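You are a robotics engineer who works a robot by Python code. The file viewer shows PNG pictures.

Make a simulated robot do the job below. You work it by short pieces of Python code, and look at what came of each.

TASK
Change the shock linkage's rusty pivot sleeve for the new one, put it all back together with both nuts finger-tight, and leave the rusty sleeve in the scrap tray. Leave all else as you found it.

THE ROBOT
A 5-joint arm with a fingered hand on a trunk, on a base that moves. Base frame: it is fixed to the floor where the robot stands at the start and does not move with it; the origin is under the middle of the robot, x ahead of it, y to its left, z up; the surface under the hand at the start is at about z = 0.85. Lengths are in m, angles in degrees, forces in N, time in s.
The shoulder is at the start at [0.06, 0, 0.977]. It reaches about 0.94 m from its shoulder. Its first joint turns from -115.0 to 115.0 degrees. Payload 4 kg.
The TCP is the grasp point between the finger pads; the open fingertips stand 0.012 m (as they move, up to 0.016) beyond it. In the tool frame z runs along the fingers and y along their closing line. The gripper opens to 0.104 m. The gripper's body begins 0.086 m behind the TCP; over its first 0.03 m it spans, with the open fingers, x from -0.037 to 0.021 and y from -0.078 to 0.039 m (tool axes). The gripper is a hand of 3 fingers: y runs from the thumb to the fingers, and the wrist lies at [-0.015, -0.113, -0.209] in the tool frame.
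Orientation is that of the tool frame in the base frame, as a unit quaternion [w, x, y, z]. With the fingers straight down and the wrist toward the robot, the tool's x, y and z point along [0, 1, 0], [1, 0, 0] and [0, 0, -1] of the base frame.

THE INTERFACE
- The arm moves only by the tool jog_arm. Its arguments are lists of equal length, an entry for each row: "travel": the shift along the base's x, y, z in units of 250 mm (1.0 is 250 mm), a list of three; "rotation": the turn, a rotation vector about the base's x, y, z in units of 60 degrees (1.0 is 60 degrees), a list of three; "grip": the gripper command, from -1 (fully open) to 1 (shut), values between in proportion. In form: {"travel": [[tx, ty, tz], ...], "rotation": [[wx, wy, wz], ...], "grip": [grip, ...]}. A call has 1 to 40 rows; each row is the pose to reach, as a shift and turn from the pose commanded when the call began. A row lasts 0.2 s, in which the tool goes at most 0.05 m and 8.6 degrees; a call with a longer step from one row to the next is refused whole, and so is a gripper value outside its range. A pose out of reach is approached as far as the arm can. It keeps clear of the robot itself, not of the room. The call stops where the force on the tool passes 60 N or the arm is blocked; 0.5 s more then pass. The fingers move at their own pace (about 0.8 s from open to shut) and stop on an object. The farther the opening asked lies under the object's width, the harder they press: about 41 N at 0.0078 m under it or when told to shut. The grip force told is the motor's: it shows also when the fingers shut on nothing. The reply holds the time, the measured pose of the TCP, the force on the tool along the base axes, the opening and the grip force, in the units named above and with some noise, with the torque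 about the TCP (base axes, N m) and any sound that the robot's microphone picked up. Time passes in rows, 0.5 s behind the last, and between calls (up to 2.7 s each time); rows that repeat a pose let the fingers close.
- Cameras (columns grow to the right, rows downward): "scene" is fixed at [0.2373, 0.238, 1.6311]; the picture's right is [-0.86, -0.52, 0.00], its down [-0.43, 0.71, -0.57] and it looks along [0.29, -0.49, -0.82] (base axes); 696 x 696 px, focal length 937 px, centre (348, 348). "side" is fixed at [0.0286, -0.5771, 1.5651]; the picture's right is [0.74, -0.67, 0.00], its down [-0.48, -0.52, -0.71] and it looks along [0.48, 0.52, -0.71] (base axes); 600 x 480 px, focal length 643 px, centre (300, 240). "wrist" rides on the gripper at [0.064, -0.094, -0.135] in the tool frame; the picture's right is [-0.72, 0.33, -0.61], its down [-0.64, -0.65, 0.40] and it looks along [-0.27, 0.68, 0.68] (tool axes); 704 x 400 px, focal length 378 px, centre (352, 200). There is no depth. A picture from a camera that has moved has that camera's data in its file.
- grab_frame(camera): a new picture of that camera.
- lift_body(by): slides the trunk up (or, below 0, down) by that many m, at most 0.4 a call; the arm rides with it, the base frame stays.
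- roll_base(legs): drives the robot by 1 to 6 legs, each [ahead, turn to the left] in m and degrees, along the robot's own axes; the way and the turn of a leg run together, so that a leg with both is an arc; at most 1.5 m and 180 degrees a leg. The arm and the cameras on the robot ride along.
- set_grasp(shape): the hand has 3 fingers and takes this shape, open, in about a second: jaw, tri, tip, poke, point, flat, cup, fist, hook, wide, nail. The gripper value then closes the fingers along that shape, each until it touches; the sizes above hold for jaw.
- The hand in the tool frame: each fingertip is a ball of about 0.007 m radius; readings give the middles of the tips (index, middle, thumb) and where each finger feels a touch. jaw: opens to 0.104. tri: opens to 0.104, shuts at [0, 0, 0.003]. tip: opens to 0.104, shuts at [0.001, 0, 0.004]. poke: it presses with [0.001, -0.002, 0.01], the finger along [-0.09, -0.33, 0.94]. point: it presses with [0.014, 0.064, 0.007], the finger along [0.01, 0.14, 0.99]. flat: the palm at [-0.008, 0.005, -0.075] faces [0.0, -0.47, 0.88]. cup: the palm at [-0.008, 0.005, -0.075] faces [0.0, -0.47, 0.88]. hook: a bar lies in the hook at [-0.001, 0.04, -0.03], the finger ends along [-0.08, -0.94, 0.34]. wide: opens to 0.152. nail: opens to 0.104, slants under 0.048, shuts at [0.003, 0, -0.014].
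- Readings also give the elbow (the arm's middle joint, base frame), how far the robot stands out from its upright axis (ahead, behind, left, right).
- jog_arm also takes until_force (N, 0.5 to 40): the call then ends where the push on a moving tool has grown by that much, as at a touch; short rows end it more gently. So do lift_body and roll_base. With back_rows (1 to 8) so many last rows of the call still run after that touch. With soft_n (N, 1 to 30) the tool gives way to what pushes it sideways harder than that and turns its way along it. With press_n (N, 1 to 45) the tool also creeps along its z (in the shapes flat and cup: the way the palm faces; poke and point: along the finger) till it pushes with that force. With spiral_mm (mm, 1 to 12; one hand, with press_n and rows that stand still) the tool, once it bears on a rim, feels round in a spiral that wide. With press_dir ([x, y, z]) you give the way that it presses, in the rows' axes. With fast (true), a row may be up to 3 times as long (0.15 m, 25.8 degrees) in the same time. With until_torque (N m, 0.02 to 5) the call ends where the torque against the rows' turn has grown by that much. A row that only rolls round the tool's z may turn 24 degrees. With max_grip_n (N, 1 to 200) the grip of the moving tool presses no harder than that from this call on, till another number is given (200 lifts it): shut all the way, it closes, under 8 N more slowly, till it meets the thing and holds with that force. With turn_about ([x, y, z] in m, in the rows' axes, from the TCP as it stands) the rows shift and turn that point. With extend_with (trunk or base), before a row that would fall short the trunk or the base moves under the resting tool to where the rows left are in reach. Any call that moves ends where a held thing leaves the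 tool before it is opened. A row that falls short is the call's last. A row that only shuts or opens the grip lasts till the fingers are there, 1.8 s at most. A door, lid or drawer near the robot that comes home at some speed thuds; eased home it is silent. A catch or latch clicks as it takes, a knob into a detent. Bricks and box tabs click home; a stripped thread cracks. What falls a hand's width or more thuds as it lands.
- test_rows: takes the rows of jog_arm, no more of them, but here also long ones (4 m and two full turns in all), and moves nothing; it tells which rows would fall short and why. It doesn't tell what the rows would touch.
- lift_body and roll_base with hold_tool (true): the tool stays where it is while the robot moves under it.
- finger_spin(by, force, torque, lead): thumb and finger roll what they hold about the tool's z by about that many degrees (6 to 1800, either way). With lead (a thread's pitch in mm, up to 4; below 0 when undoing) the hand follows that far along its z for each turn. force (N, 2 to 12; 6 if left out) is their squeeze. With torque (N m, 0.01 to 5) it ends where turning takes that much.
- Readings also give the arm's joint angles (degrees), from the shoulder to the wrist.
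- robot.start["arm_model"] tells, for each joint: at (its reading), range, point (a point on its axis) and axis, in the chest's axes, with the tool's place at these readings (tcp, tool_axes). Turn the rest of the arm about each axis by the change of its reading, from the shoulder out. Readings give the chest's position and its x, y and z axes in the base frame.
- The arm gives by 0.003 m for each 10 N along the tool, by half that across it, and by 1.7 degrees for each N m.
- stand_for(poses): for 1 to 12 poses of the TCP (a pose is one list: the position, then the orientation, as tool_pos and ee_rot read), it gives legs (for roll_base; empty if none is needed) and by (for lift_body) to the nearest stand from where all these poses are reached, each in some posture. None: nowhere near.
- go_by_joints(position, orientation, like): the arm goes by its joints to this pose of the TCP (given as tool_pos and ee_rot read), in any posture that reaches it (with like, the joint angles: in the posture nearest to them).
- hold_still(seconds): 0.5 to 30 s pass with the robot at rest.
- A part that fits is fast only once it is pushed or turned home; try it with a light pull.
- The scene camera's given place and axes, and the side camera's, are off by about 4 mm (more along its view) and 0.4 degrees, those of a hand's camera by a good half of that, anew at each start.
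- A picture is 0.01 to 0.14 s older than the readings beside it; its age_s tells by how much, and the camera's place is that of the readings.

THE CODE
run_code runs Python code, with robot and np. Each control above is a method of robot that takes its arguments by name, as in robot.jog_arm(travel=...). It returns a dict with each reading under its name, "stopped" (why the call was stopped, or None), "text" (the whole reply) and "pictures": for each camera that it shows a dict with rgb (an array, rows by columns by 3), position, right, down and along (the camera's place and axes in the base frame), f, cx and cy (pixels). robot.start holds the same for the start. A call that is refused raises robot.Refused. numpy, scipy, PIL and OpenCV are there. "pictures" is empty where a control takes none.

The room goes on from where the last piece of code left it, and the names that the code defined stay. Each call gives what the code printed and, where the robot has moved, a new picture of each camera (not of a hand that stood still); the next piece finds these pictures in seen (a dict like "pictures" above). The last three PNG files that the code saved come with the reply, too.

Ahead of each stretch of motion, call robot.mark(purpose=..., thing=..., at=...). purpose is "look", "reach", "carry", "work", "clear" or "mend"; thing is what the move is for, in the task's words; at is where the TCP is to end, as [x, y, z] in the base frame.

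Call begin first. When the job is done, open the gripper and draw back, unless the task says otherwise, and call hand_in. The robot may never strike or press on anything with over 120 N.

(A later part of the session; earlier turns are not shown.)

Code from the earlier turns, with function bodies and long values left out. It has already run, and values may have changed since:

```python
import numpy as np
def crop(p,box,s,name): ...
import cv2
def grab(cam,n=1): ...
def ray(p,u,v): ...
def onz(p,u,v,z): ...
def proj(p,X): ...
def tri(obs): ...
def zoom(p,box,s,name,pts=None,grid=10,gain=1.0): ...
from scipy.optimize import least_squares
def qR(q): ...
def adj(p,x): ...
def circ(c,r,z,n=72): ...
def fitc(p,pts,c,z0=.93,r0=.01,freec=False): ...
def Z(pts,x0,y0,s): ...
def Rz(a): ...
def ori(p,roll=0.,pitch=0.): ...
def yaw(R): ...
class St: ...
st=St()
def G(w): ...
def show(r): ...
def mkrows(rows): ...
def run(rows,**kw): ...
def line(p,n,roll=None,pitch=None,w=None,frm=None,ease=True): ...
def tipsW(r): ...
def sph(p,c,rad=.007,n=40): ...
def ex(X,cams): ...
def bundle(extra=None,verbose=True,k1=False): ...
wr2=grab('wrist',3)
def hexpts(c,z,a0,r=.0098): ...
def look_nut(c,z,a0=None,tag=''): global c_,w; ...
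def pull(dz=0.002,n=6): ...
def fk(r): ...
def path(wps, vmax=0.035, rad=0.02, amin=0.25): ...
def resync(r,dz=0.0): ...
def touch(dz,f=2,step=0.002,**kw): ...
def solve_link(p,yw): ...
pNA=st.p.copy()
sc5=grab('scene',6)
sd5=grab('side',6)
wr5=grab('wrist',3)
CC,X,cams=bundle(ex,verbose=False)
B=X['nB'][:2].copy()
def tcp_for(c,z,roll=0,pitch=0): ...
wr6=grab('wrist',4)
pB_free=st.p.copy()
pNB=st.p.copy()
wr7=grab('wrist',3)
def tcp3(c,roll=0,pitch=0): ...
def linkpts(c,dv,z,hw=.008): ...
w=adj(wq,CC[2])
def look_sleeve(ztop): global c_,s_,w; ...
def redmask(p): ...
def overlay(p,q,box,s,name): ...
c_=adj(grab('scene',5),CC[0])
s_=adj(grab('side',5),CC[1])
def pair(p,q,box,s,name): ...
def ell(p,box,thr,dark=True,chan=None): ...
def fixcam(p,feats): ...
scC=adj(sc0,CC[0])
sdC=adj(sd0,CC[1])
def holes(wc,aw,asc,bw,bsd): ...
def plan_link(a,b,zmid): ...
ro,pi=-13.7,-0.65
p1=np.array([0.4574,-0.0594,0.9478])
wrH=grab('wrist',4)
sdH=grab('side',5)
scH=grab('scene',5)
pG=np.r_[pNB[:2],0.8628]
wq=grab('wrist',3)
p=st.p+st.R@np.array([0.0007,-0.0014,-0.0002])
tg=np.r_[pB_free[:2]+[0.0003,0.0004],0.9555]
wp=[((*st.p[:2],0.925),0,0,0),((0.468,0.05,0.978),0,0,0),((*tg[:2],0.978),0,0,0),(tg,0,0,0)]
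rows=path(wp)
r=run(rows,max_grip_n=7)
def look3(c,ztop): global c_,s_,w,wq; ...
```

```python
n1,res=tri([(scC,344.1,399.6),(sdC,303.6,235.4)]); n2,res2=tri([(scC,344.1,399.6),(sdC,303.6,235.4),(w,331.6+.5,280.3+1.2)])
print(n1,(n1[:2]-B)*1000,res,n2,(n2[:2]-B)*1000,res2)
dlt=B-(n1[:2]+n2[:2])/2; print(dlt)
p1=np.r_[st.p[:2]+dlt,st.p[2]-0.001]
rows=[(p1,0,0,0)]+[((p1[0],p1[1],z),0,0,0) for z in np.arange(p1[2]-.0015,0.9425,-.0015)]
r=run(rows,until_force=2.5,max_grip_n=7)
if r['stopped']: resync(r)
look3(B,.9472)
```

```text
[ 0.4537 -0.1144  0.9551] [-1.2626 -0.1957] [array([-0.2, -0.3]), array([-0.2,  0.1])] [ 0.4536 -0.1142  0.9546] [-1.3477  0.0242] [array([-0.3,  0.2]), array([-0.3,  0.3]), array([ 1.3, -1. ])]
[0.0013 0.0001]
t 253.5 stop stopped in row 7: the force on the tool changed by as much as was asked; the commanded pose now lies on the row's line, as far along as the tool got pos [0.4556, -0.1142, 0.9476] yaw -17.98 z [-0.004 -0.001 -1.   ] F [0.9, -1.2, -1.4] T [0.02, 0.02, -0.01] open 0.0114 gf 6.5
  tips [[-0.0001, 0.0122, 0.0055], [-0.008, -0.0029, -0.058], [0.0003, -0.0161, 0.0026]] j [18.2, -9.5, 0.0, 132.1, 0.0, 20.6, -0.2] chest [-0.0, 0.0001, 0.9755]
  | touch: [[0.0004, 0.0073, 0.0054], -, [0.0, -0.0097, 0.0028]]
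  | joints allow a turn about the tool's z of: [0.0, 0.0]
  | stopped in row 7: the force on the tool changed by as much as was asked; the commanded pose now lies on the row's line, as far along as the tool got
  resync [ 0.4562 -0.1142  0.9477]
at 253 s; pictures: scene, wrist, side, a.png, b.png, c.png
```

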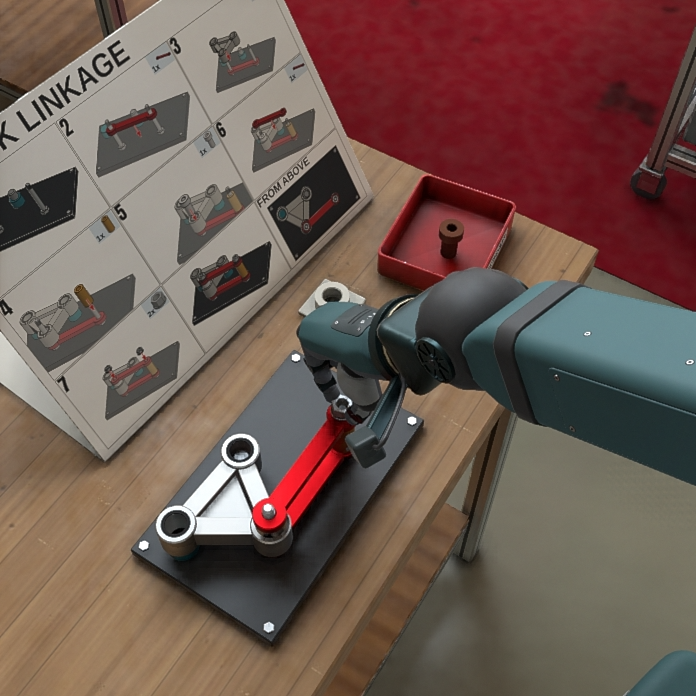

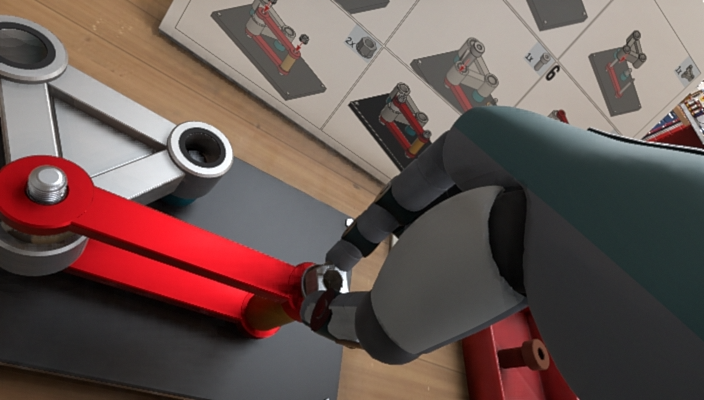

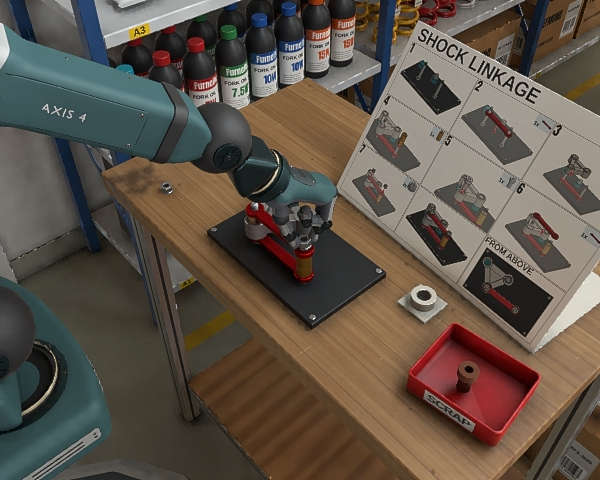

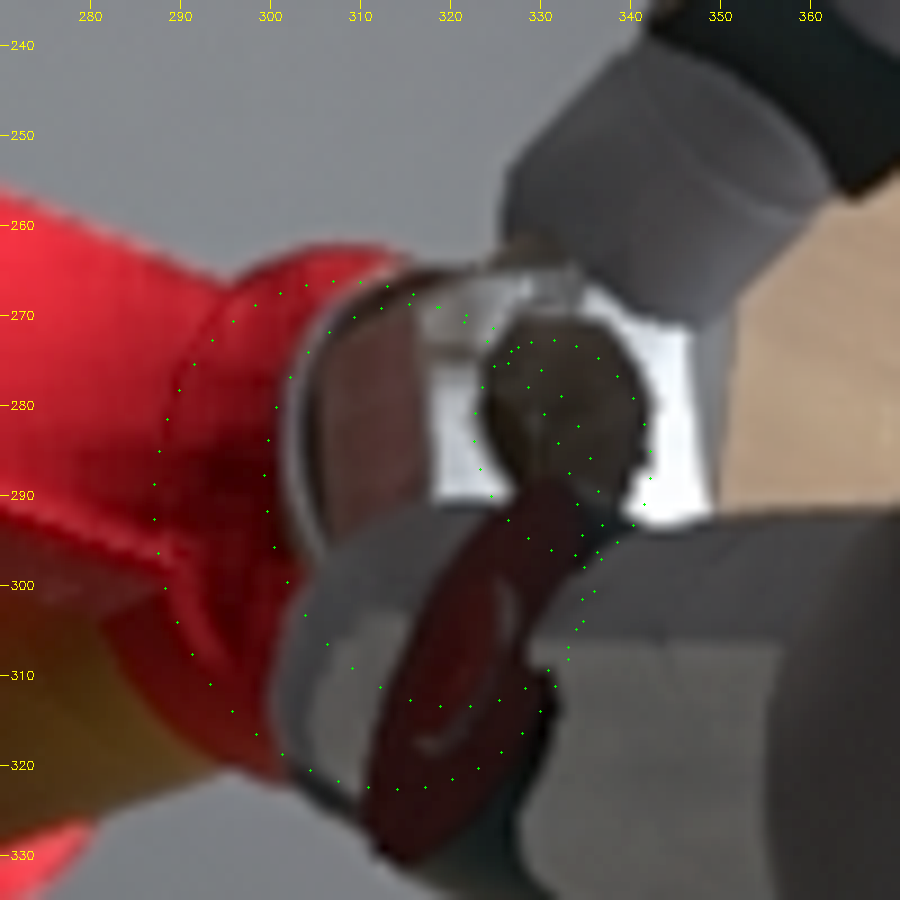

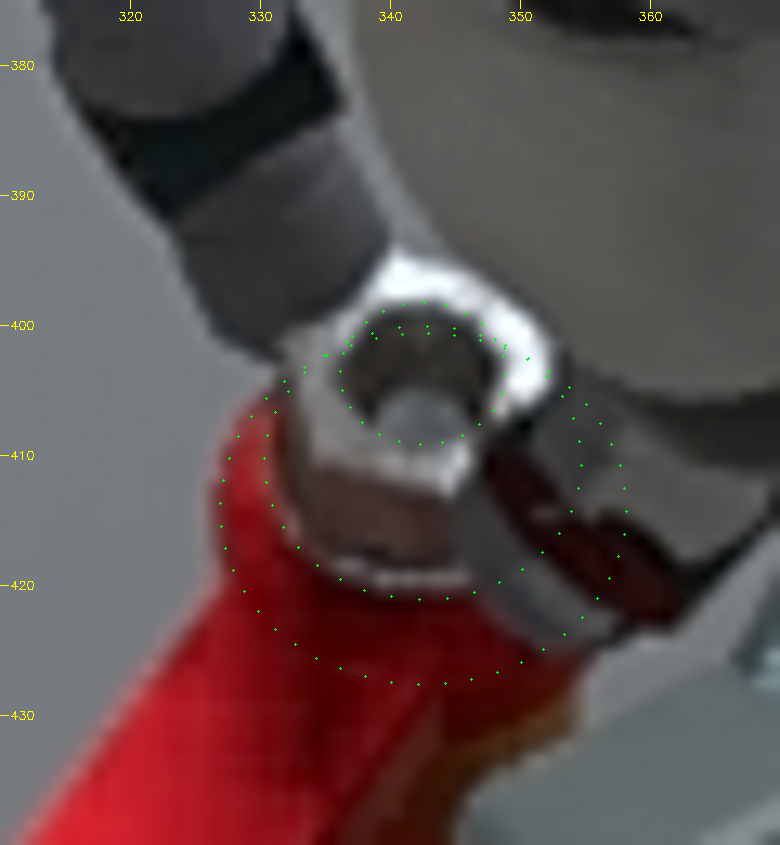

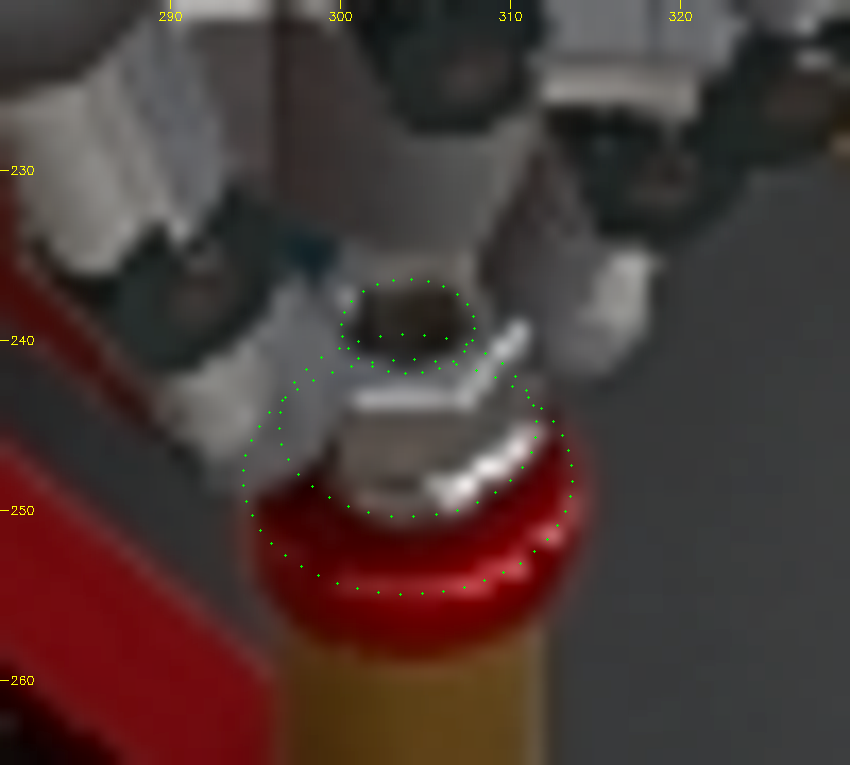

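```python
robot.mark(purpose='work',thing='right nut',at=[float(B[0]),float(B[1]),0.9455])
r=run([(st.p+[-0.0003,0,-0.002],0,0,0)],max_grip_n=7)
r=show(robot.finger_spin(by=390,force=6))
look3(B,.9452)
```

```text
t 254.0 stop None pos [0.4569, -0.1142, 0.9473] yaw -17.98 z [-0.004 -0.001 -1.   ] F [0.8, -0.1, 1.9] T [-0.01, -0.02, 0.02] open 0.0114 gf 7.2
  tips [[0.0004, 0.013, 0.0045], [-0.008, -0.0029, -0.058], [0.0003, -0.0161, 0.0026]] j [18.2, -9.4, 0.0, 132.2, 0.0, 20.4, -0.2] chest [-0.0002, 0.0002, 0.9756]
  | touch: [[-0.0004, 0.007, 0.0043], -, [0.0, -0.01, 0.0031]]
  | joints allow a turn about the tool's z of: [0.0, 0.0]
t 274.5 stop None pos [0.4567, -0.1144, 0.9462] yaw -18.07 z [-0.003 -0.002 -1.   ] F [-0.4, -0.6, -0.3] T [0.0, 0.02, -0.03] open 0.0206 gf 0.0
  tips [[0.0047, 0.0157, 0.004], [-0.0072, -0.0035, -0.0511], [-0.0048, -0.0192, 0.0026]] j [18.2, -9.3, 0.0, 132.2, 0.0, 20.3, -0.2] chest [-0.0001, 0.0002, 0.9755]
  | fingers rolled: 395.0
  | strokes: 10
at 274 s; pictures: scene, wrist, side, a.png, b.png, c.png
```

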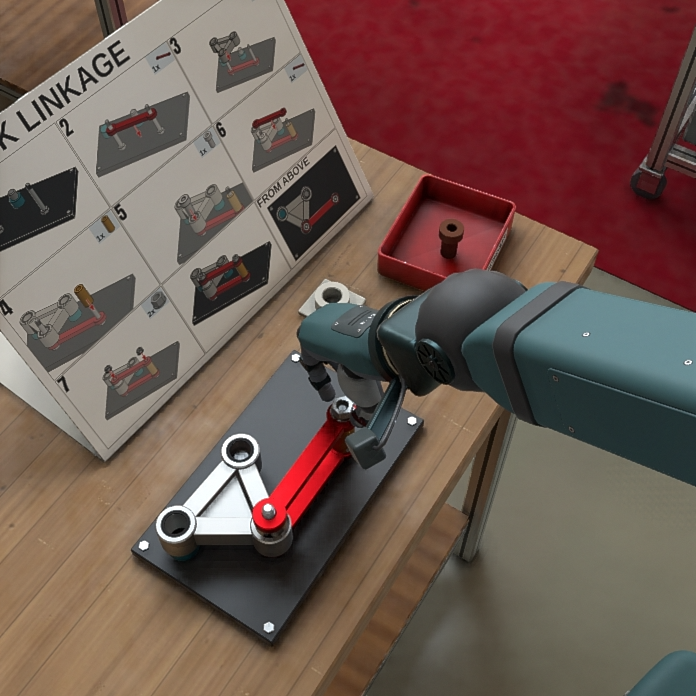

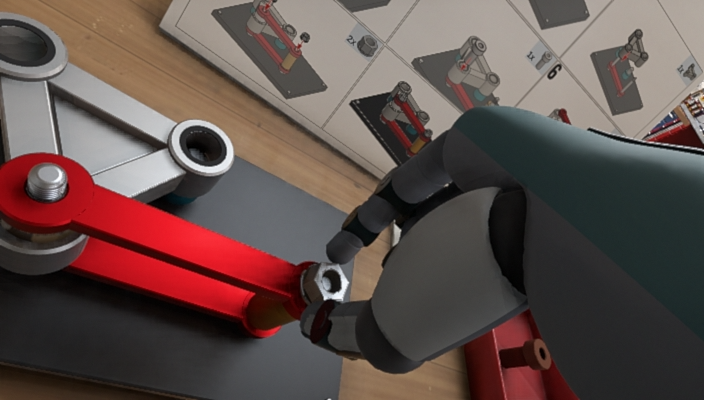

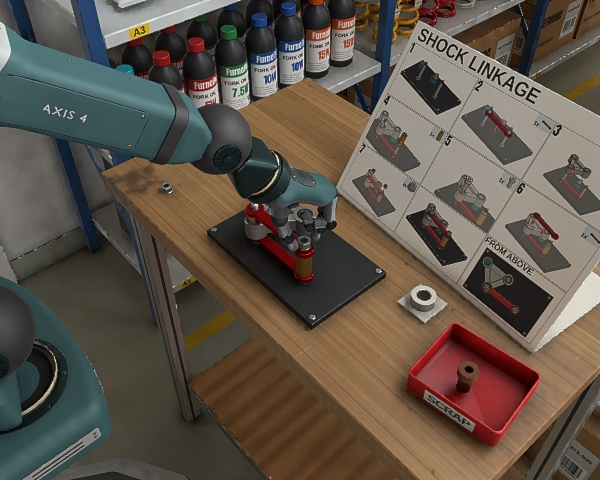

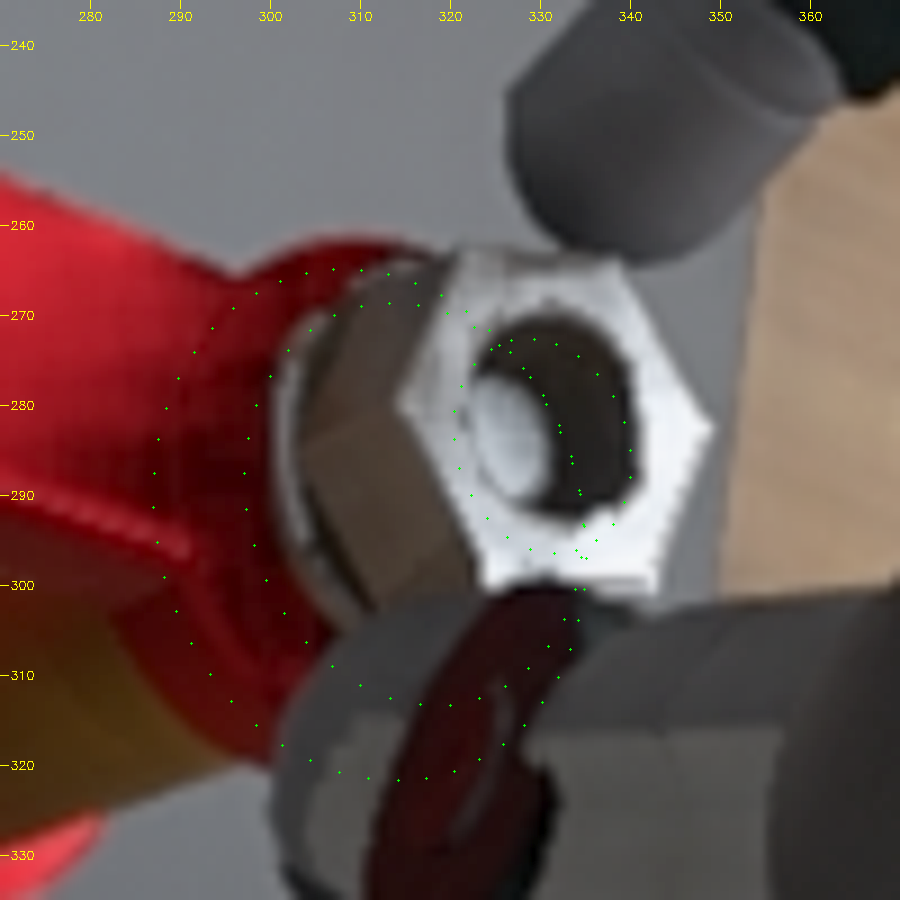

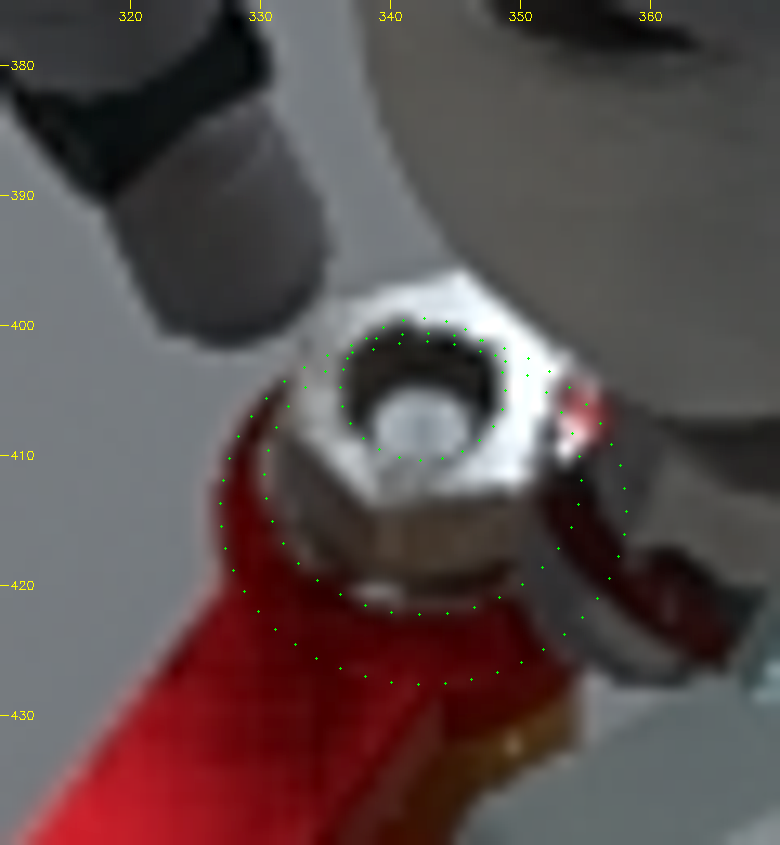

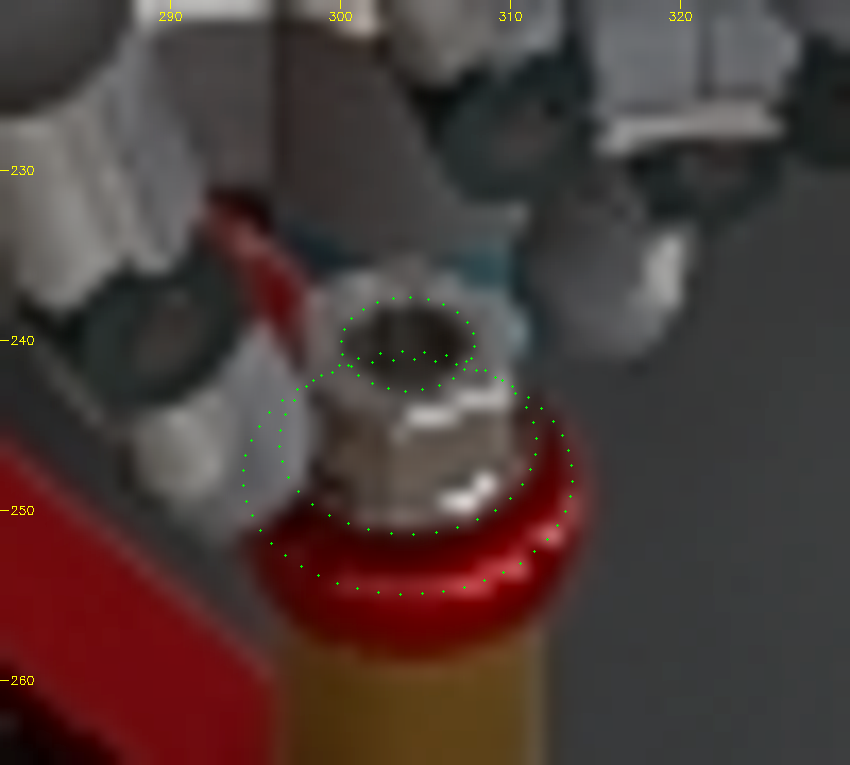

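```python
robot.mark(purpose='work',thing='right nut',at=[float(B[0]),float(B[1]),0.941])
p=st.p+st.R@np.array([0,-0.0006,0.003])
r=run([(p,0,0,0.025)])
r=show(robot.finger_spin(by=420,force=6))
print(st.p,fk(r)[0])
look3(B,.9428)
```

```text
t 275.1 stop None pos [0.4557, -0.1145, 0.9441] yaw -18.07 z [-0.003 -0.002 -1.   ] F [-0.2, -0.8, -0.8] T [-0.01, -0.03, -0.03] open 0.0224 gf 0.1
  tips [[0.0003, 0.0186, 0.0035], [-0.0093, -0.0038, -0.047], [-0.0005, -0.0204, 0.0027]] j [18.2, -9.3, 0.0, 132.8, 0.0, 19.7, -0.2] chest [-0.0, 0.0001, 0.9755]
  | joints allow a turn about the tool's z of: [0.0, 0.0]
t 299.4 stop None pos [0.4555, -0.1144, 0.9442] yaw -18.07 z [-0.003 -0.002 -1.   ] F [0.2, 0.4, 0.3] T [-0.02, -0.03, 0.01] open 0.0186 gf 0.0
  tips [[0.0078, 0.017, 0.004], [-0.0093, -0.0035, -0.0508], [-0.0071, -0.0188, 0.0033]] j [18.2, -9.3, 0.0, 132.8, 0.0, 19.8, -0.2] chest [-0.0001, 0.0002, 0.9755]
  | mean force: [0.65, -1.07, 0.19]
  | fingers rolled: 424.0
  | strokes: 11
[ 0.4553 -0.114   0.9427] [ 0.4549 -0.1139  0.9421]
at 300 s; pictures: scene, wrist, side, a.png, b.png, c.png
```

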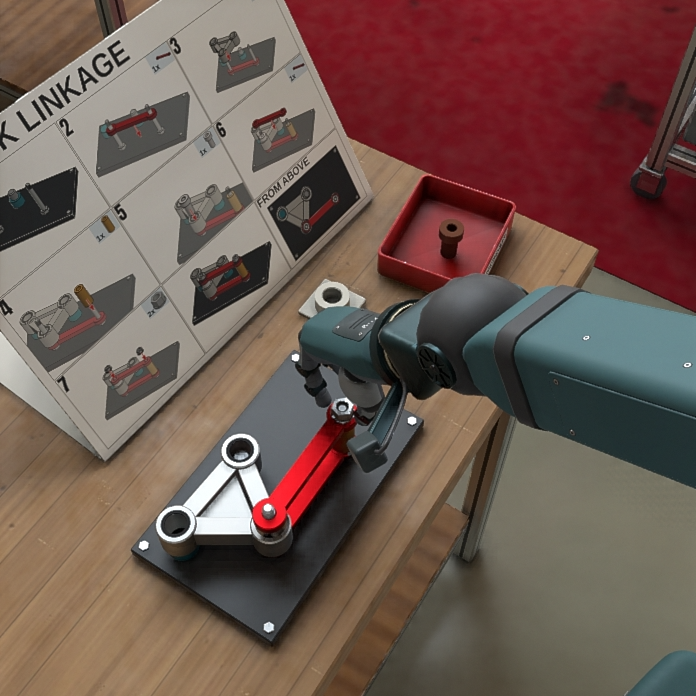

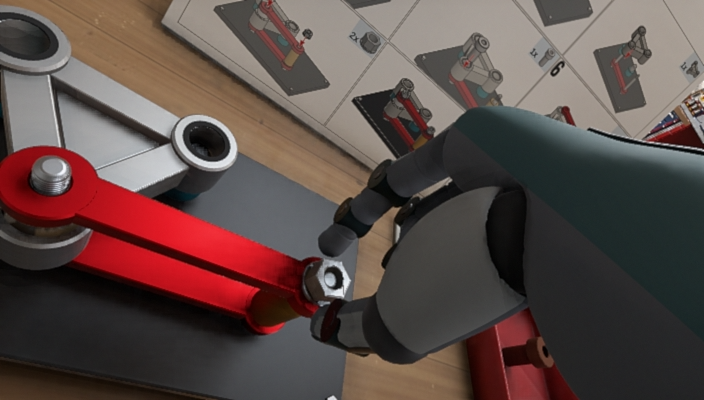

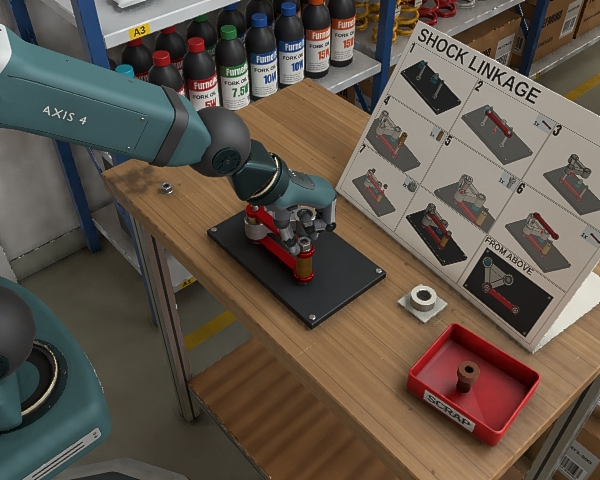

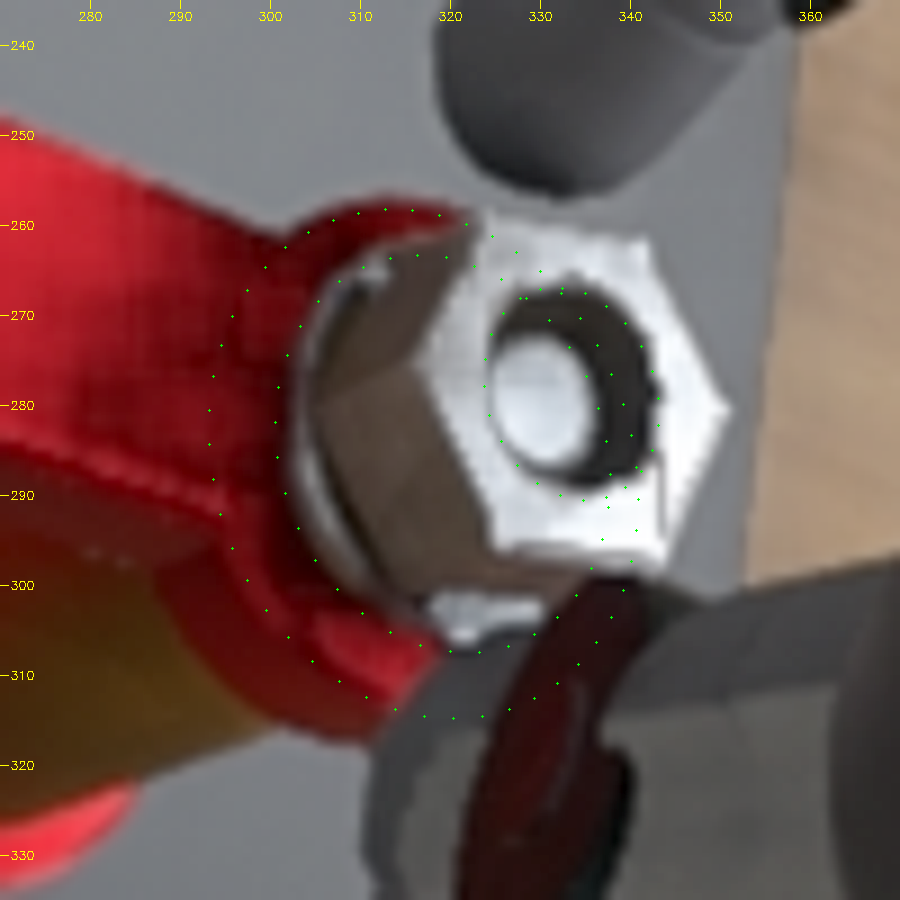

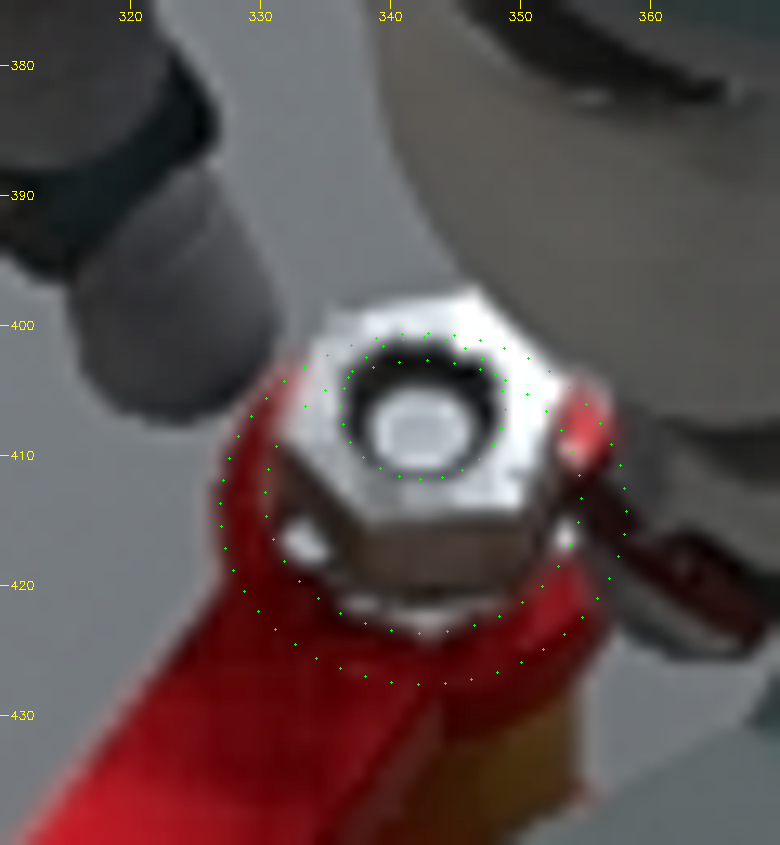

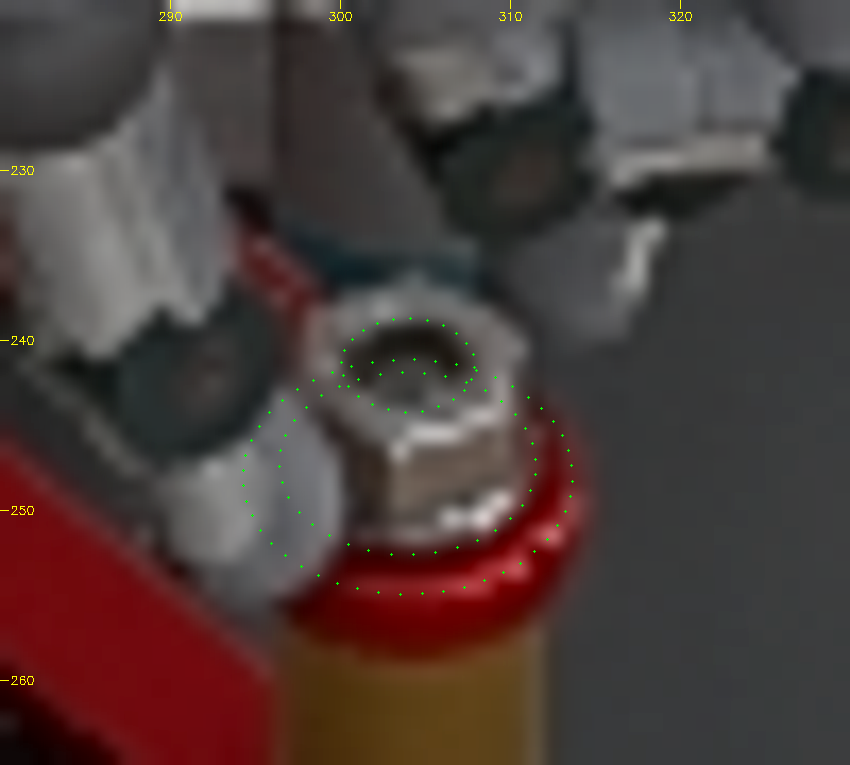

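```python
robot.mark(purpose='work',thing='right nut',at=[float(B[0]),float(B[1]),0.941])
p=st.p+st.R@np.array([0,0,0.0015])
r=run([(p,0,0,0.025)])
r=show(robot.finger_spin(by=420,force=10))
print(st.p,fk(r)[0])
look3(B,.9413)
pair(wq,wr6,(290,240,365,320),7,'a.png')
```

```text
t 300.2 stop None pos [0.4554, -0.1146, 0.9419] yaw -18.07 z [-0.005 -0.004 -1.   ] F [0.1, 0.3, 0.7] T [-0.02, -0.03, 0.0] open 0.021 gf 0.0
  tips [[0.0013, 0.0195, 0.0036], [-0.0091, -0.0034, -0.048], [0.0, -0.0201, 0.003]] j [18.3, -9.2, 0.0, 132.9, 0.0, 19.5, -0.2] chest [-0.0001, 0.0002, 0.9755]
  | joints allow a turn about the tool's z of: [0.0, 0.0]
t 324.7 stop None pos [0.4554, -0.1146, 0.9419] yaw -18.07 z [-0.005 -0.004 -1.   ] F [0.1, 0.0, -0.1] T [0.02, -0.02, -0.01] open 0.0182 gf 0.1
  tips [[0.0062, 0.0175, 0.0041], [-0.0098, -0.0029, -0.0514], [-0.0052, -0.0181, 0.0037]] j [18.3, -9.2, 0.0, 132.9, 0.0, 19.5, -0.2] chest [-0.0001, 0.0002, 0.9755]
  | mean force: [-0.5, -0.69, -0.01]
  | fingers rolled: 421.0
  | strokes: 11
[ 0.4553 -0.114   0.9412] [ 0.455  -0.1147  0.9412]
at 325 s; pictures: scene, wrist, side, b.png, c.png, a.png
```

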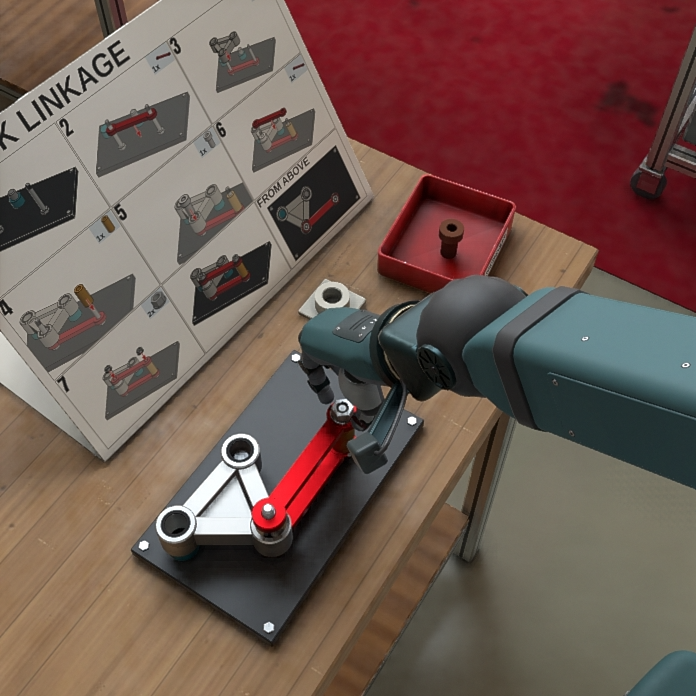

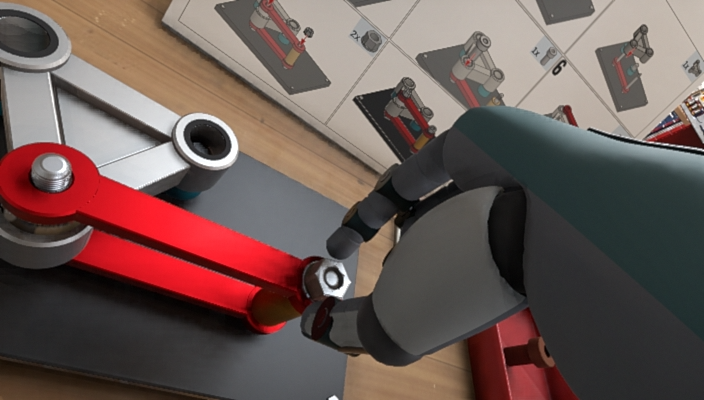

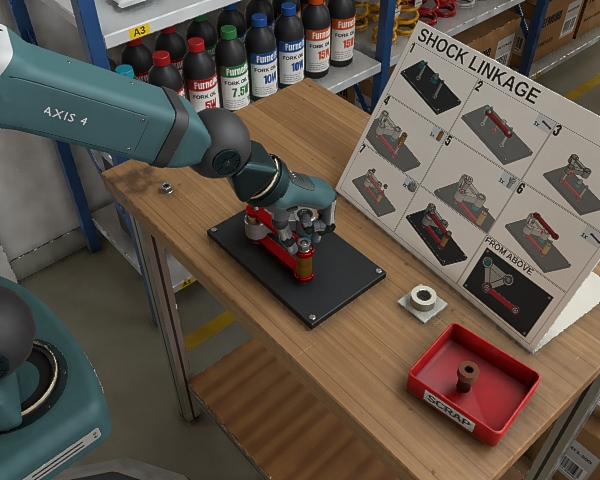

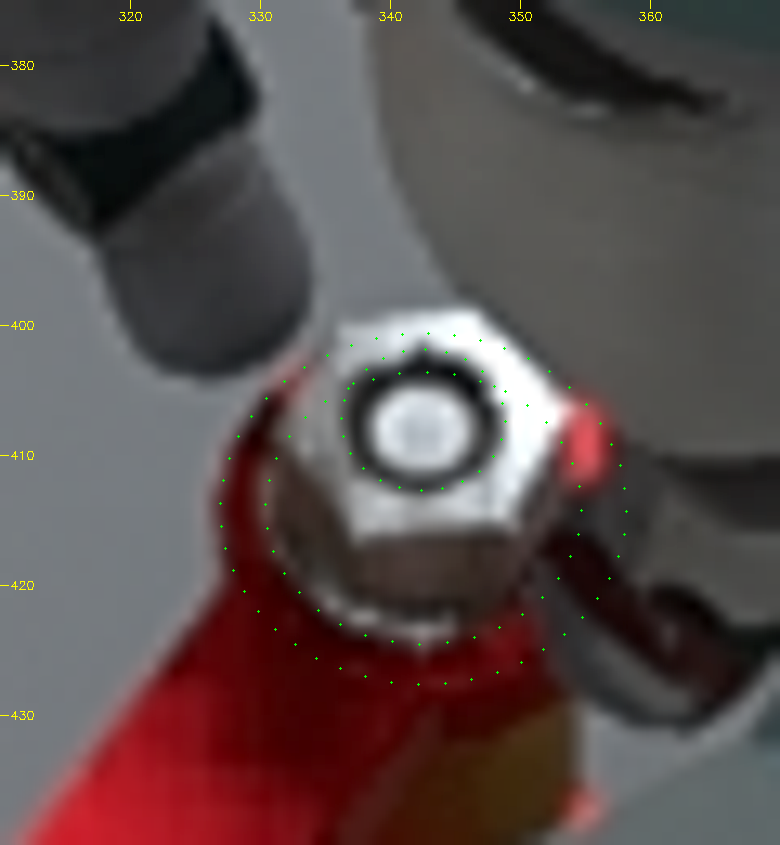

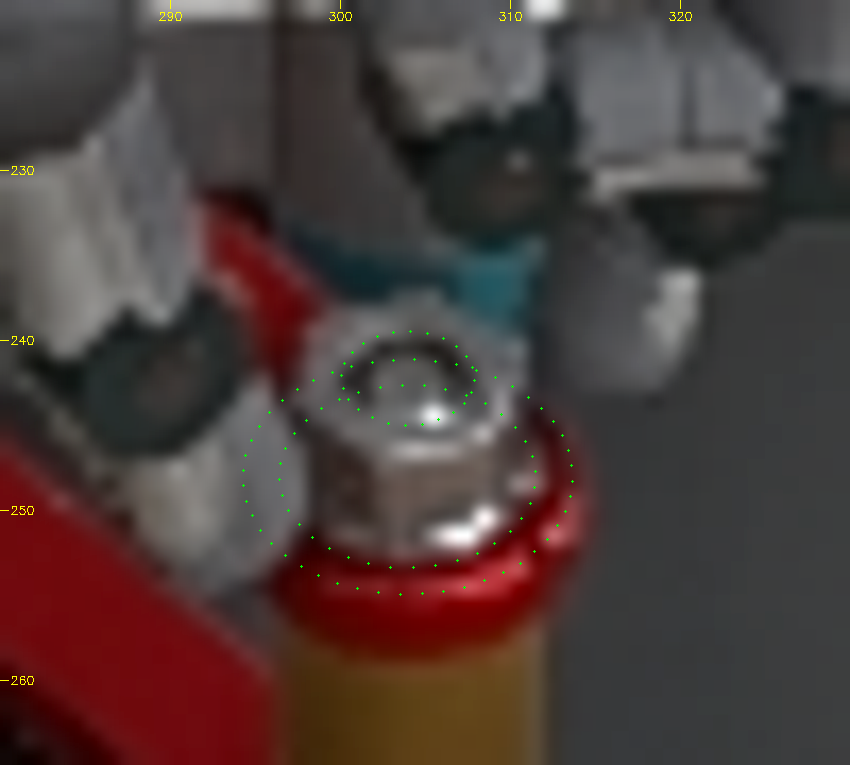

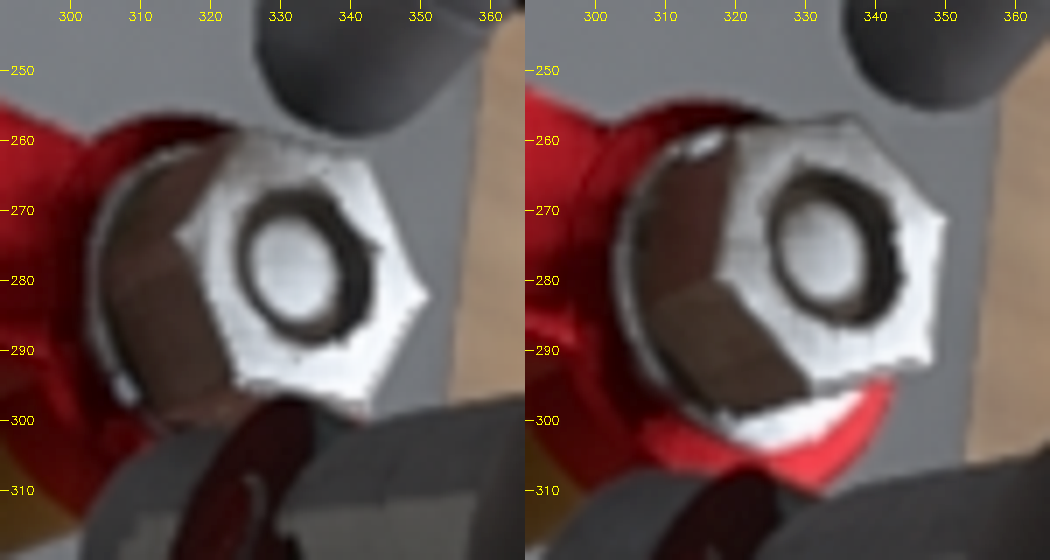

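```python
wB_a=wq
r=show(robot.finger_spin(by=75,force=12))
wB_b=grab('wrist',4)
pair(wB_b,wB_a,(290,240,365,320),7,'a.png')
```

```text
t 333.9 stop None pos [0.4554, -0.1145, 0.9419] yaw -17.98 z [-0.004 -0.001 -1.   ] F [-0.4, 0.3, 0.3] T [-0.02, 0.0, -0.04] open 0.0221 gf 0.0
  tips [[0.0056, 0.0177, 0.0039], [-0.0078, -0.0034, -0.0488], [-0.0072, -0.0178, 0.0025]] j [18.3, -9.2, 0.0, 132.9, 0.0, 19.5, -0.2] chest [-0.0001, 0.0002, 0.9755]
  | mean force: [-0.47, -0.48, 0.26]
  | fingers rolled: 73.0
  | strokes: 3
at 334 s; pictures: scene, wrist, side, a.png
```

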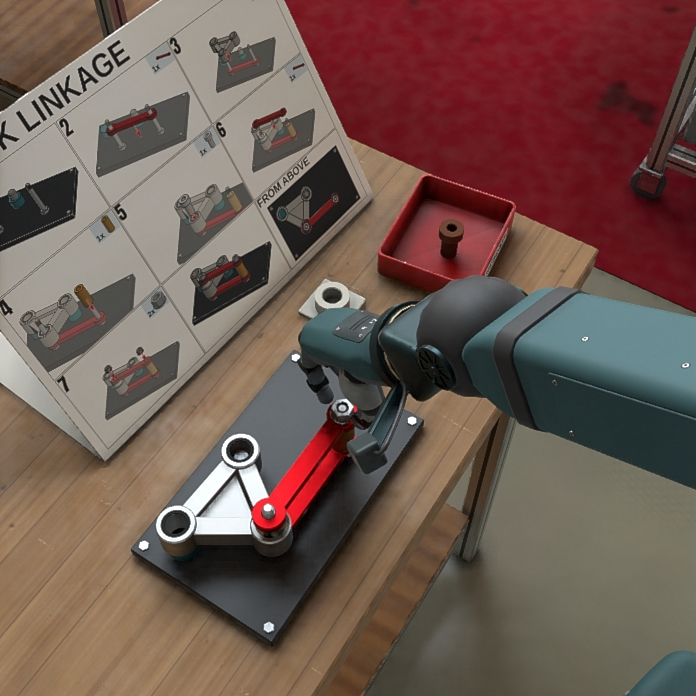

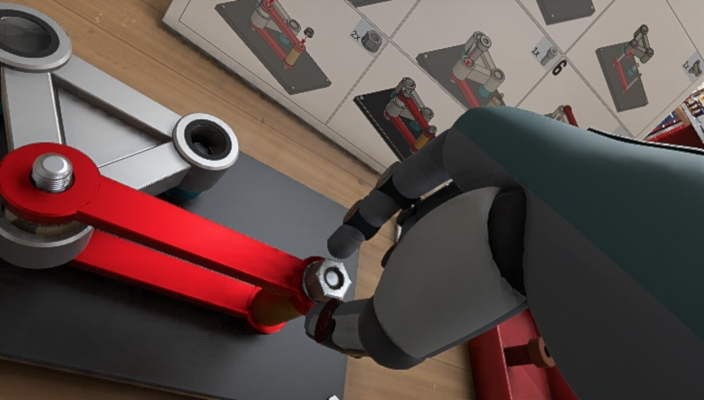

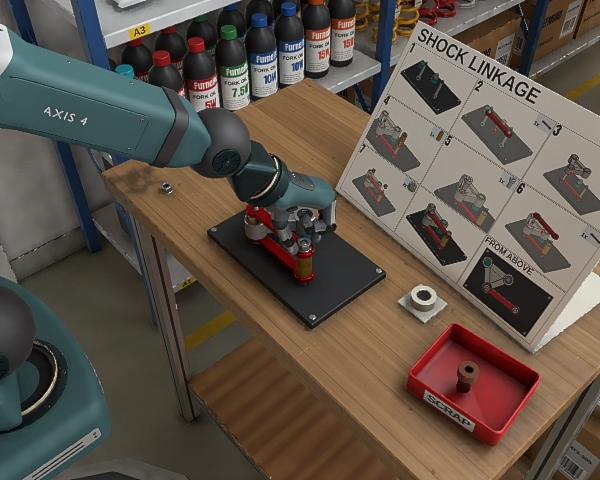

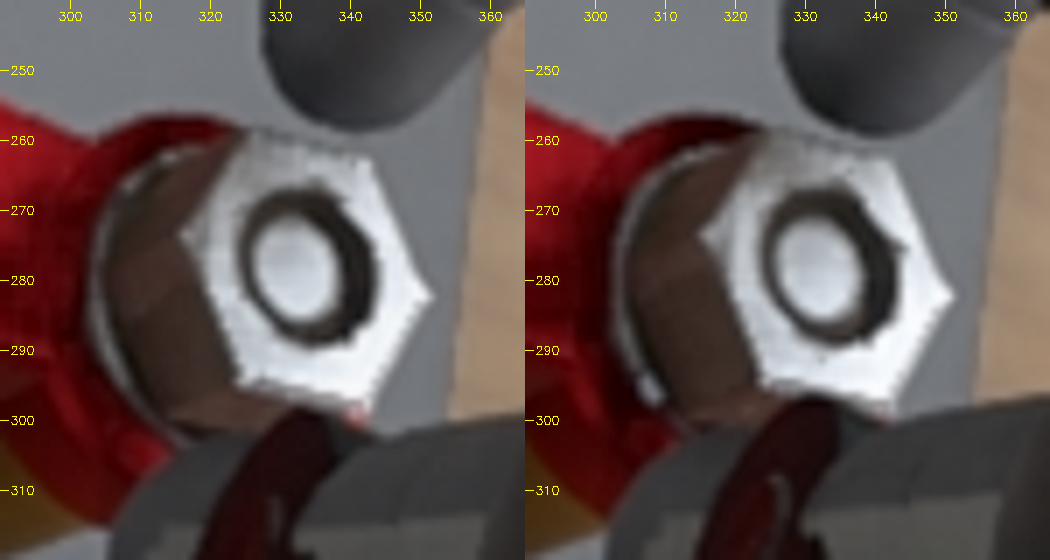

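```python
from scipy.ndimage import map_coordinates, gaussian_filter
def rim(p,c0,a=9.3,b=11.6,n=48):
    # outer edge of the dark gap (nut bore) and inner edge (stud tip), along rays
    g=p['rgb'].astype(float).mean(2); out=[];inn=[]
    for t in np.linspace(0,2*np.pi,n,endpoint=False):
        s=np.linspace(3,15,121); u=c0[0]+s*np.cos(t); v=c0[1]+s*np.sin(t)
        y=map_coordinates(g,[v-.5,u-.5],order=3); k=np.argmin(y[:100]); dy=np.gradient(y)
        i=k+np.argmax(dy[k:k+35]); j=max(0,k-45)+np.argmin(dy[max(0,k-45):k+1])
        out.append((u[i],v[i])); inn.append((u[j],v[j]))
    eo=cv2.fitEllipse(np.float32(out)); ei=cv2.fitEllipse(np.float32(inn))
    return np.round(np.r_[eo[0],ei[0],np.array(eo[0])-ei[0]],2)
for nm,p,c0 in (('start B',wr6,(333.3,275.5)),('a',wB_a,(332.5,278)),('b',wB_b,(333,278)),('start A',wr2,(335,276.5))): print(nm,rim(p,c0))
def shift(p,q,box):
    x0,y0,x1,y1=box
    f=lambda a:gaussian_filter(a['rgb'].astype(np.float32).mean(2),.7)
    P,Q=f(p),f(q); yy,xx=np.mgrid[y0:y1,x0:x1]
    T=P[y0:y1,x0:x1]
    s=least_squares(lambda x:(map_coordinates(Q,[yy+x[1],xx+x[0]],order=3)*x[2]+x[3]-T).ravel(),[0.1,0.1,1,0],diff_step=None,loss='soft_l1',f_scale=5)
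    return np.round(s.x[:2],2)
for nm,box in (('r2',(175,115,240,170)),('link end',(290,250,318,266)),('stud tip',(326,271,339,285)),('hex left',(308,264,323,296)),('hex right',(343,265,356,296))):
    print(nm,shift(wB_a,wB_b,box))
print(proj(w,np.r_[B,.9413+.00025])-proj(w,np.r_[B,.9413]))
```

```text
start B [334.13 275.67 332.47 275.8    1.66  -0.13]
a [333.45 278.22 331.97 278.38   1.47  -0.16]
b [333.77 278.26 332.34 278.51   1.42  -0.25]
start A [335.5  276.79 334.36 277.06   1.13  -0.27]
r2 [0.45 0.05]
link end [0.17 0.09]
stud tip [ 0.42 -0.13]
hex left [0.21 0.09]
hex right [ 0.29 -0.01]
[ 0.3238 -0.144 ]
at 334 s; pictures: none, as the robot has not moved
```

```python
resync(r)
pG=np.r_[pNA[:2],0.8634]
robot.mark(purpose='reach',thing='left nut',at=pG.tolist())
wp=[((*st.p[:2],0.978),0,0,.032),((0.445,0.10,0.975),0,0,.032),((*pG[:2],0.91),0,0,.032),(pG,0,0,.032)]
st.w=0.03
rows=path(wp,vmax=0.04); print(len(rows),robot.test_rows(**mkrows(rows))['text'])
r=run(rows); print(st.p,fk(r)[0])
wq=grab('wrist',3)
pair(wq,wr5,(285,225,375,345),6,'a.png')
c_=adj(grab('scene',5),CC[0]); s_=adj(grab('side',5),CC[1])
pair(c_,sc5,(315,385,375,460),9,'b.png'); pair(s_,sd5,(285,225,325,290),12,'c.png')
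```

```text
resync [ 0.4552 -0.1145  0.9418]
19 every row is in reach
fingertips at the last pose, as now bent (base frame): [[0.443, 0.217, 0.86], [0.431, 0.195, 0.913], [0.417, 0.189, 0.861]]
t 338.1 stop None pos [0.4293, 0.2037, 0.8631] yaw 26.66 z [ 0.  0. -1.] F [0.2, 0.7, 0.1] T [0.0, 0.01, 0.02] open 0.0313 gf 0.1
  tips [[0.0013, 0.0232, 0.0047], [-0.0085, -0.0026, -0.0472], [0.0004, -0.0243, 0.0033]] j [-26.7, 1.5, 0.0, 137.1, 0.0, 4.4, 0.1] chest [-0.0, 0.0003, 0.9755]
  | joints allow a turn about the tool's z of: [0.0, 0.0]
[0.4298 0.2029 0.8634] [0.4304 0.2034 0.8633]
at 338 s; pictures: scene, wrist, side, a.png, b.png, c.png
```

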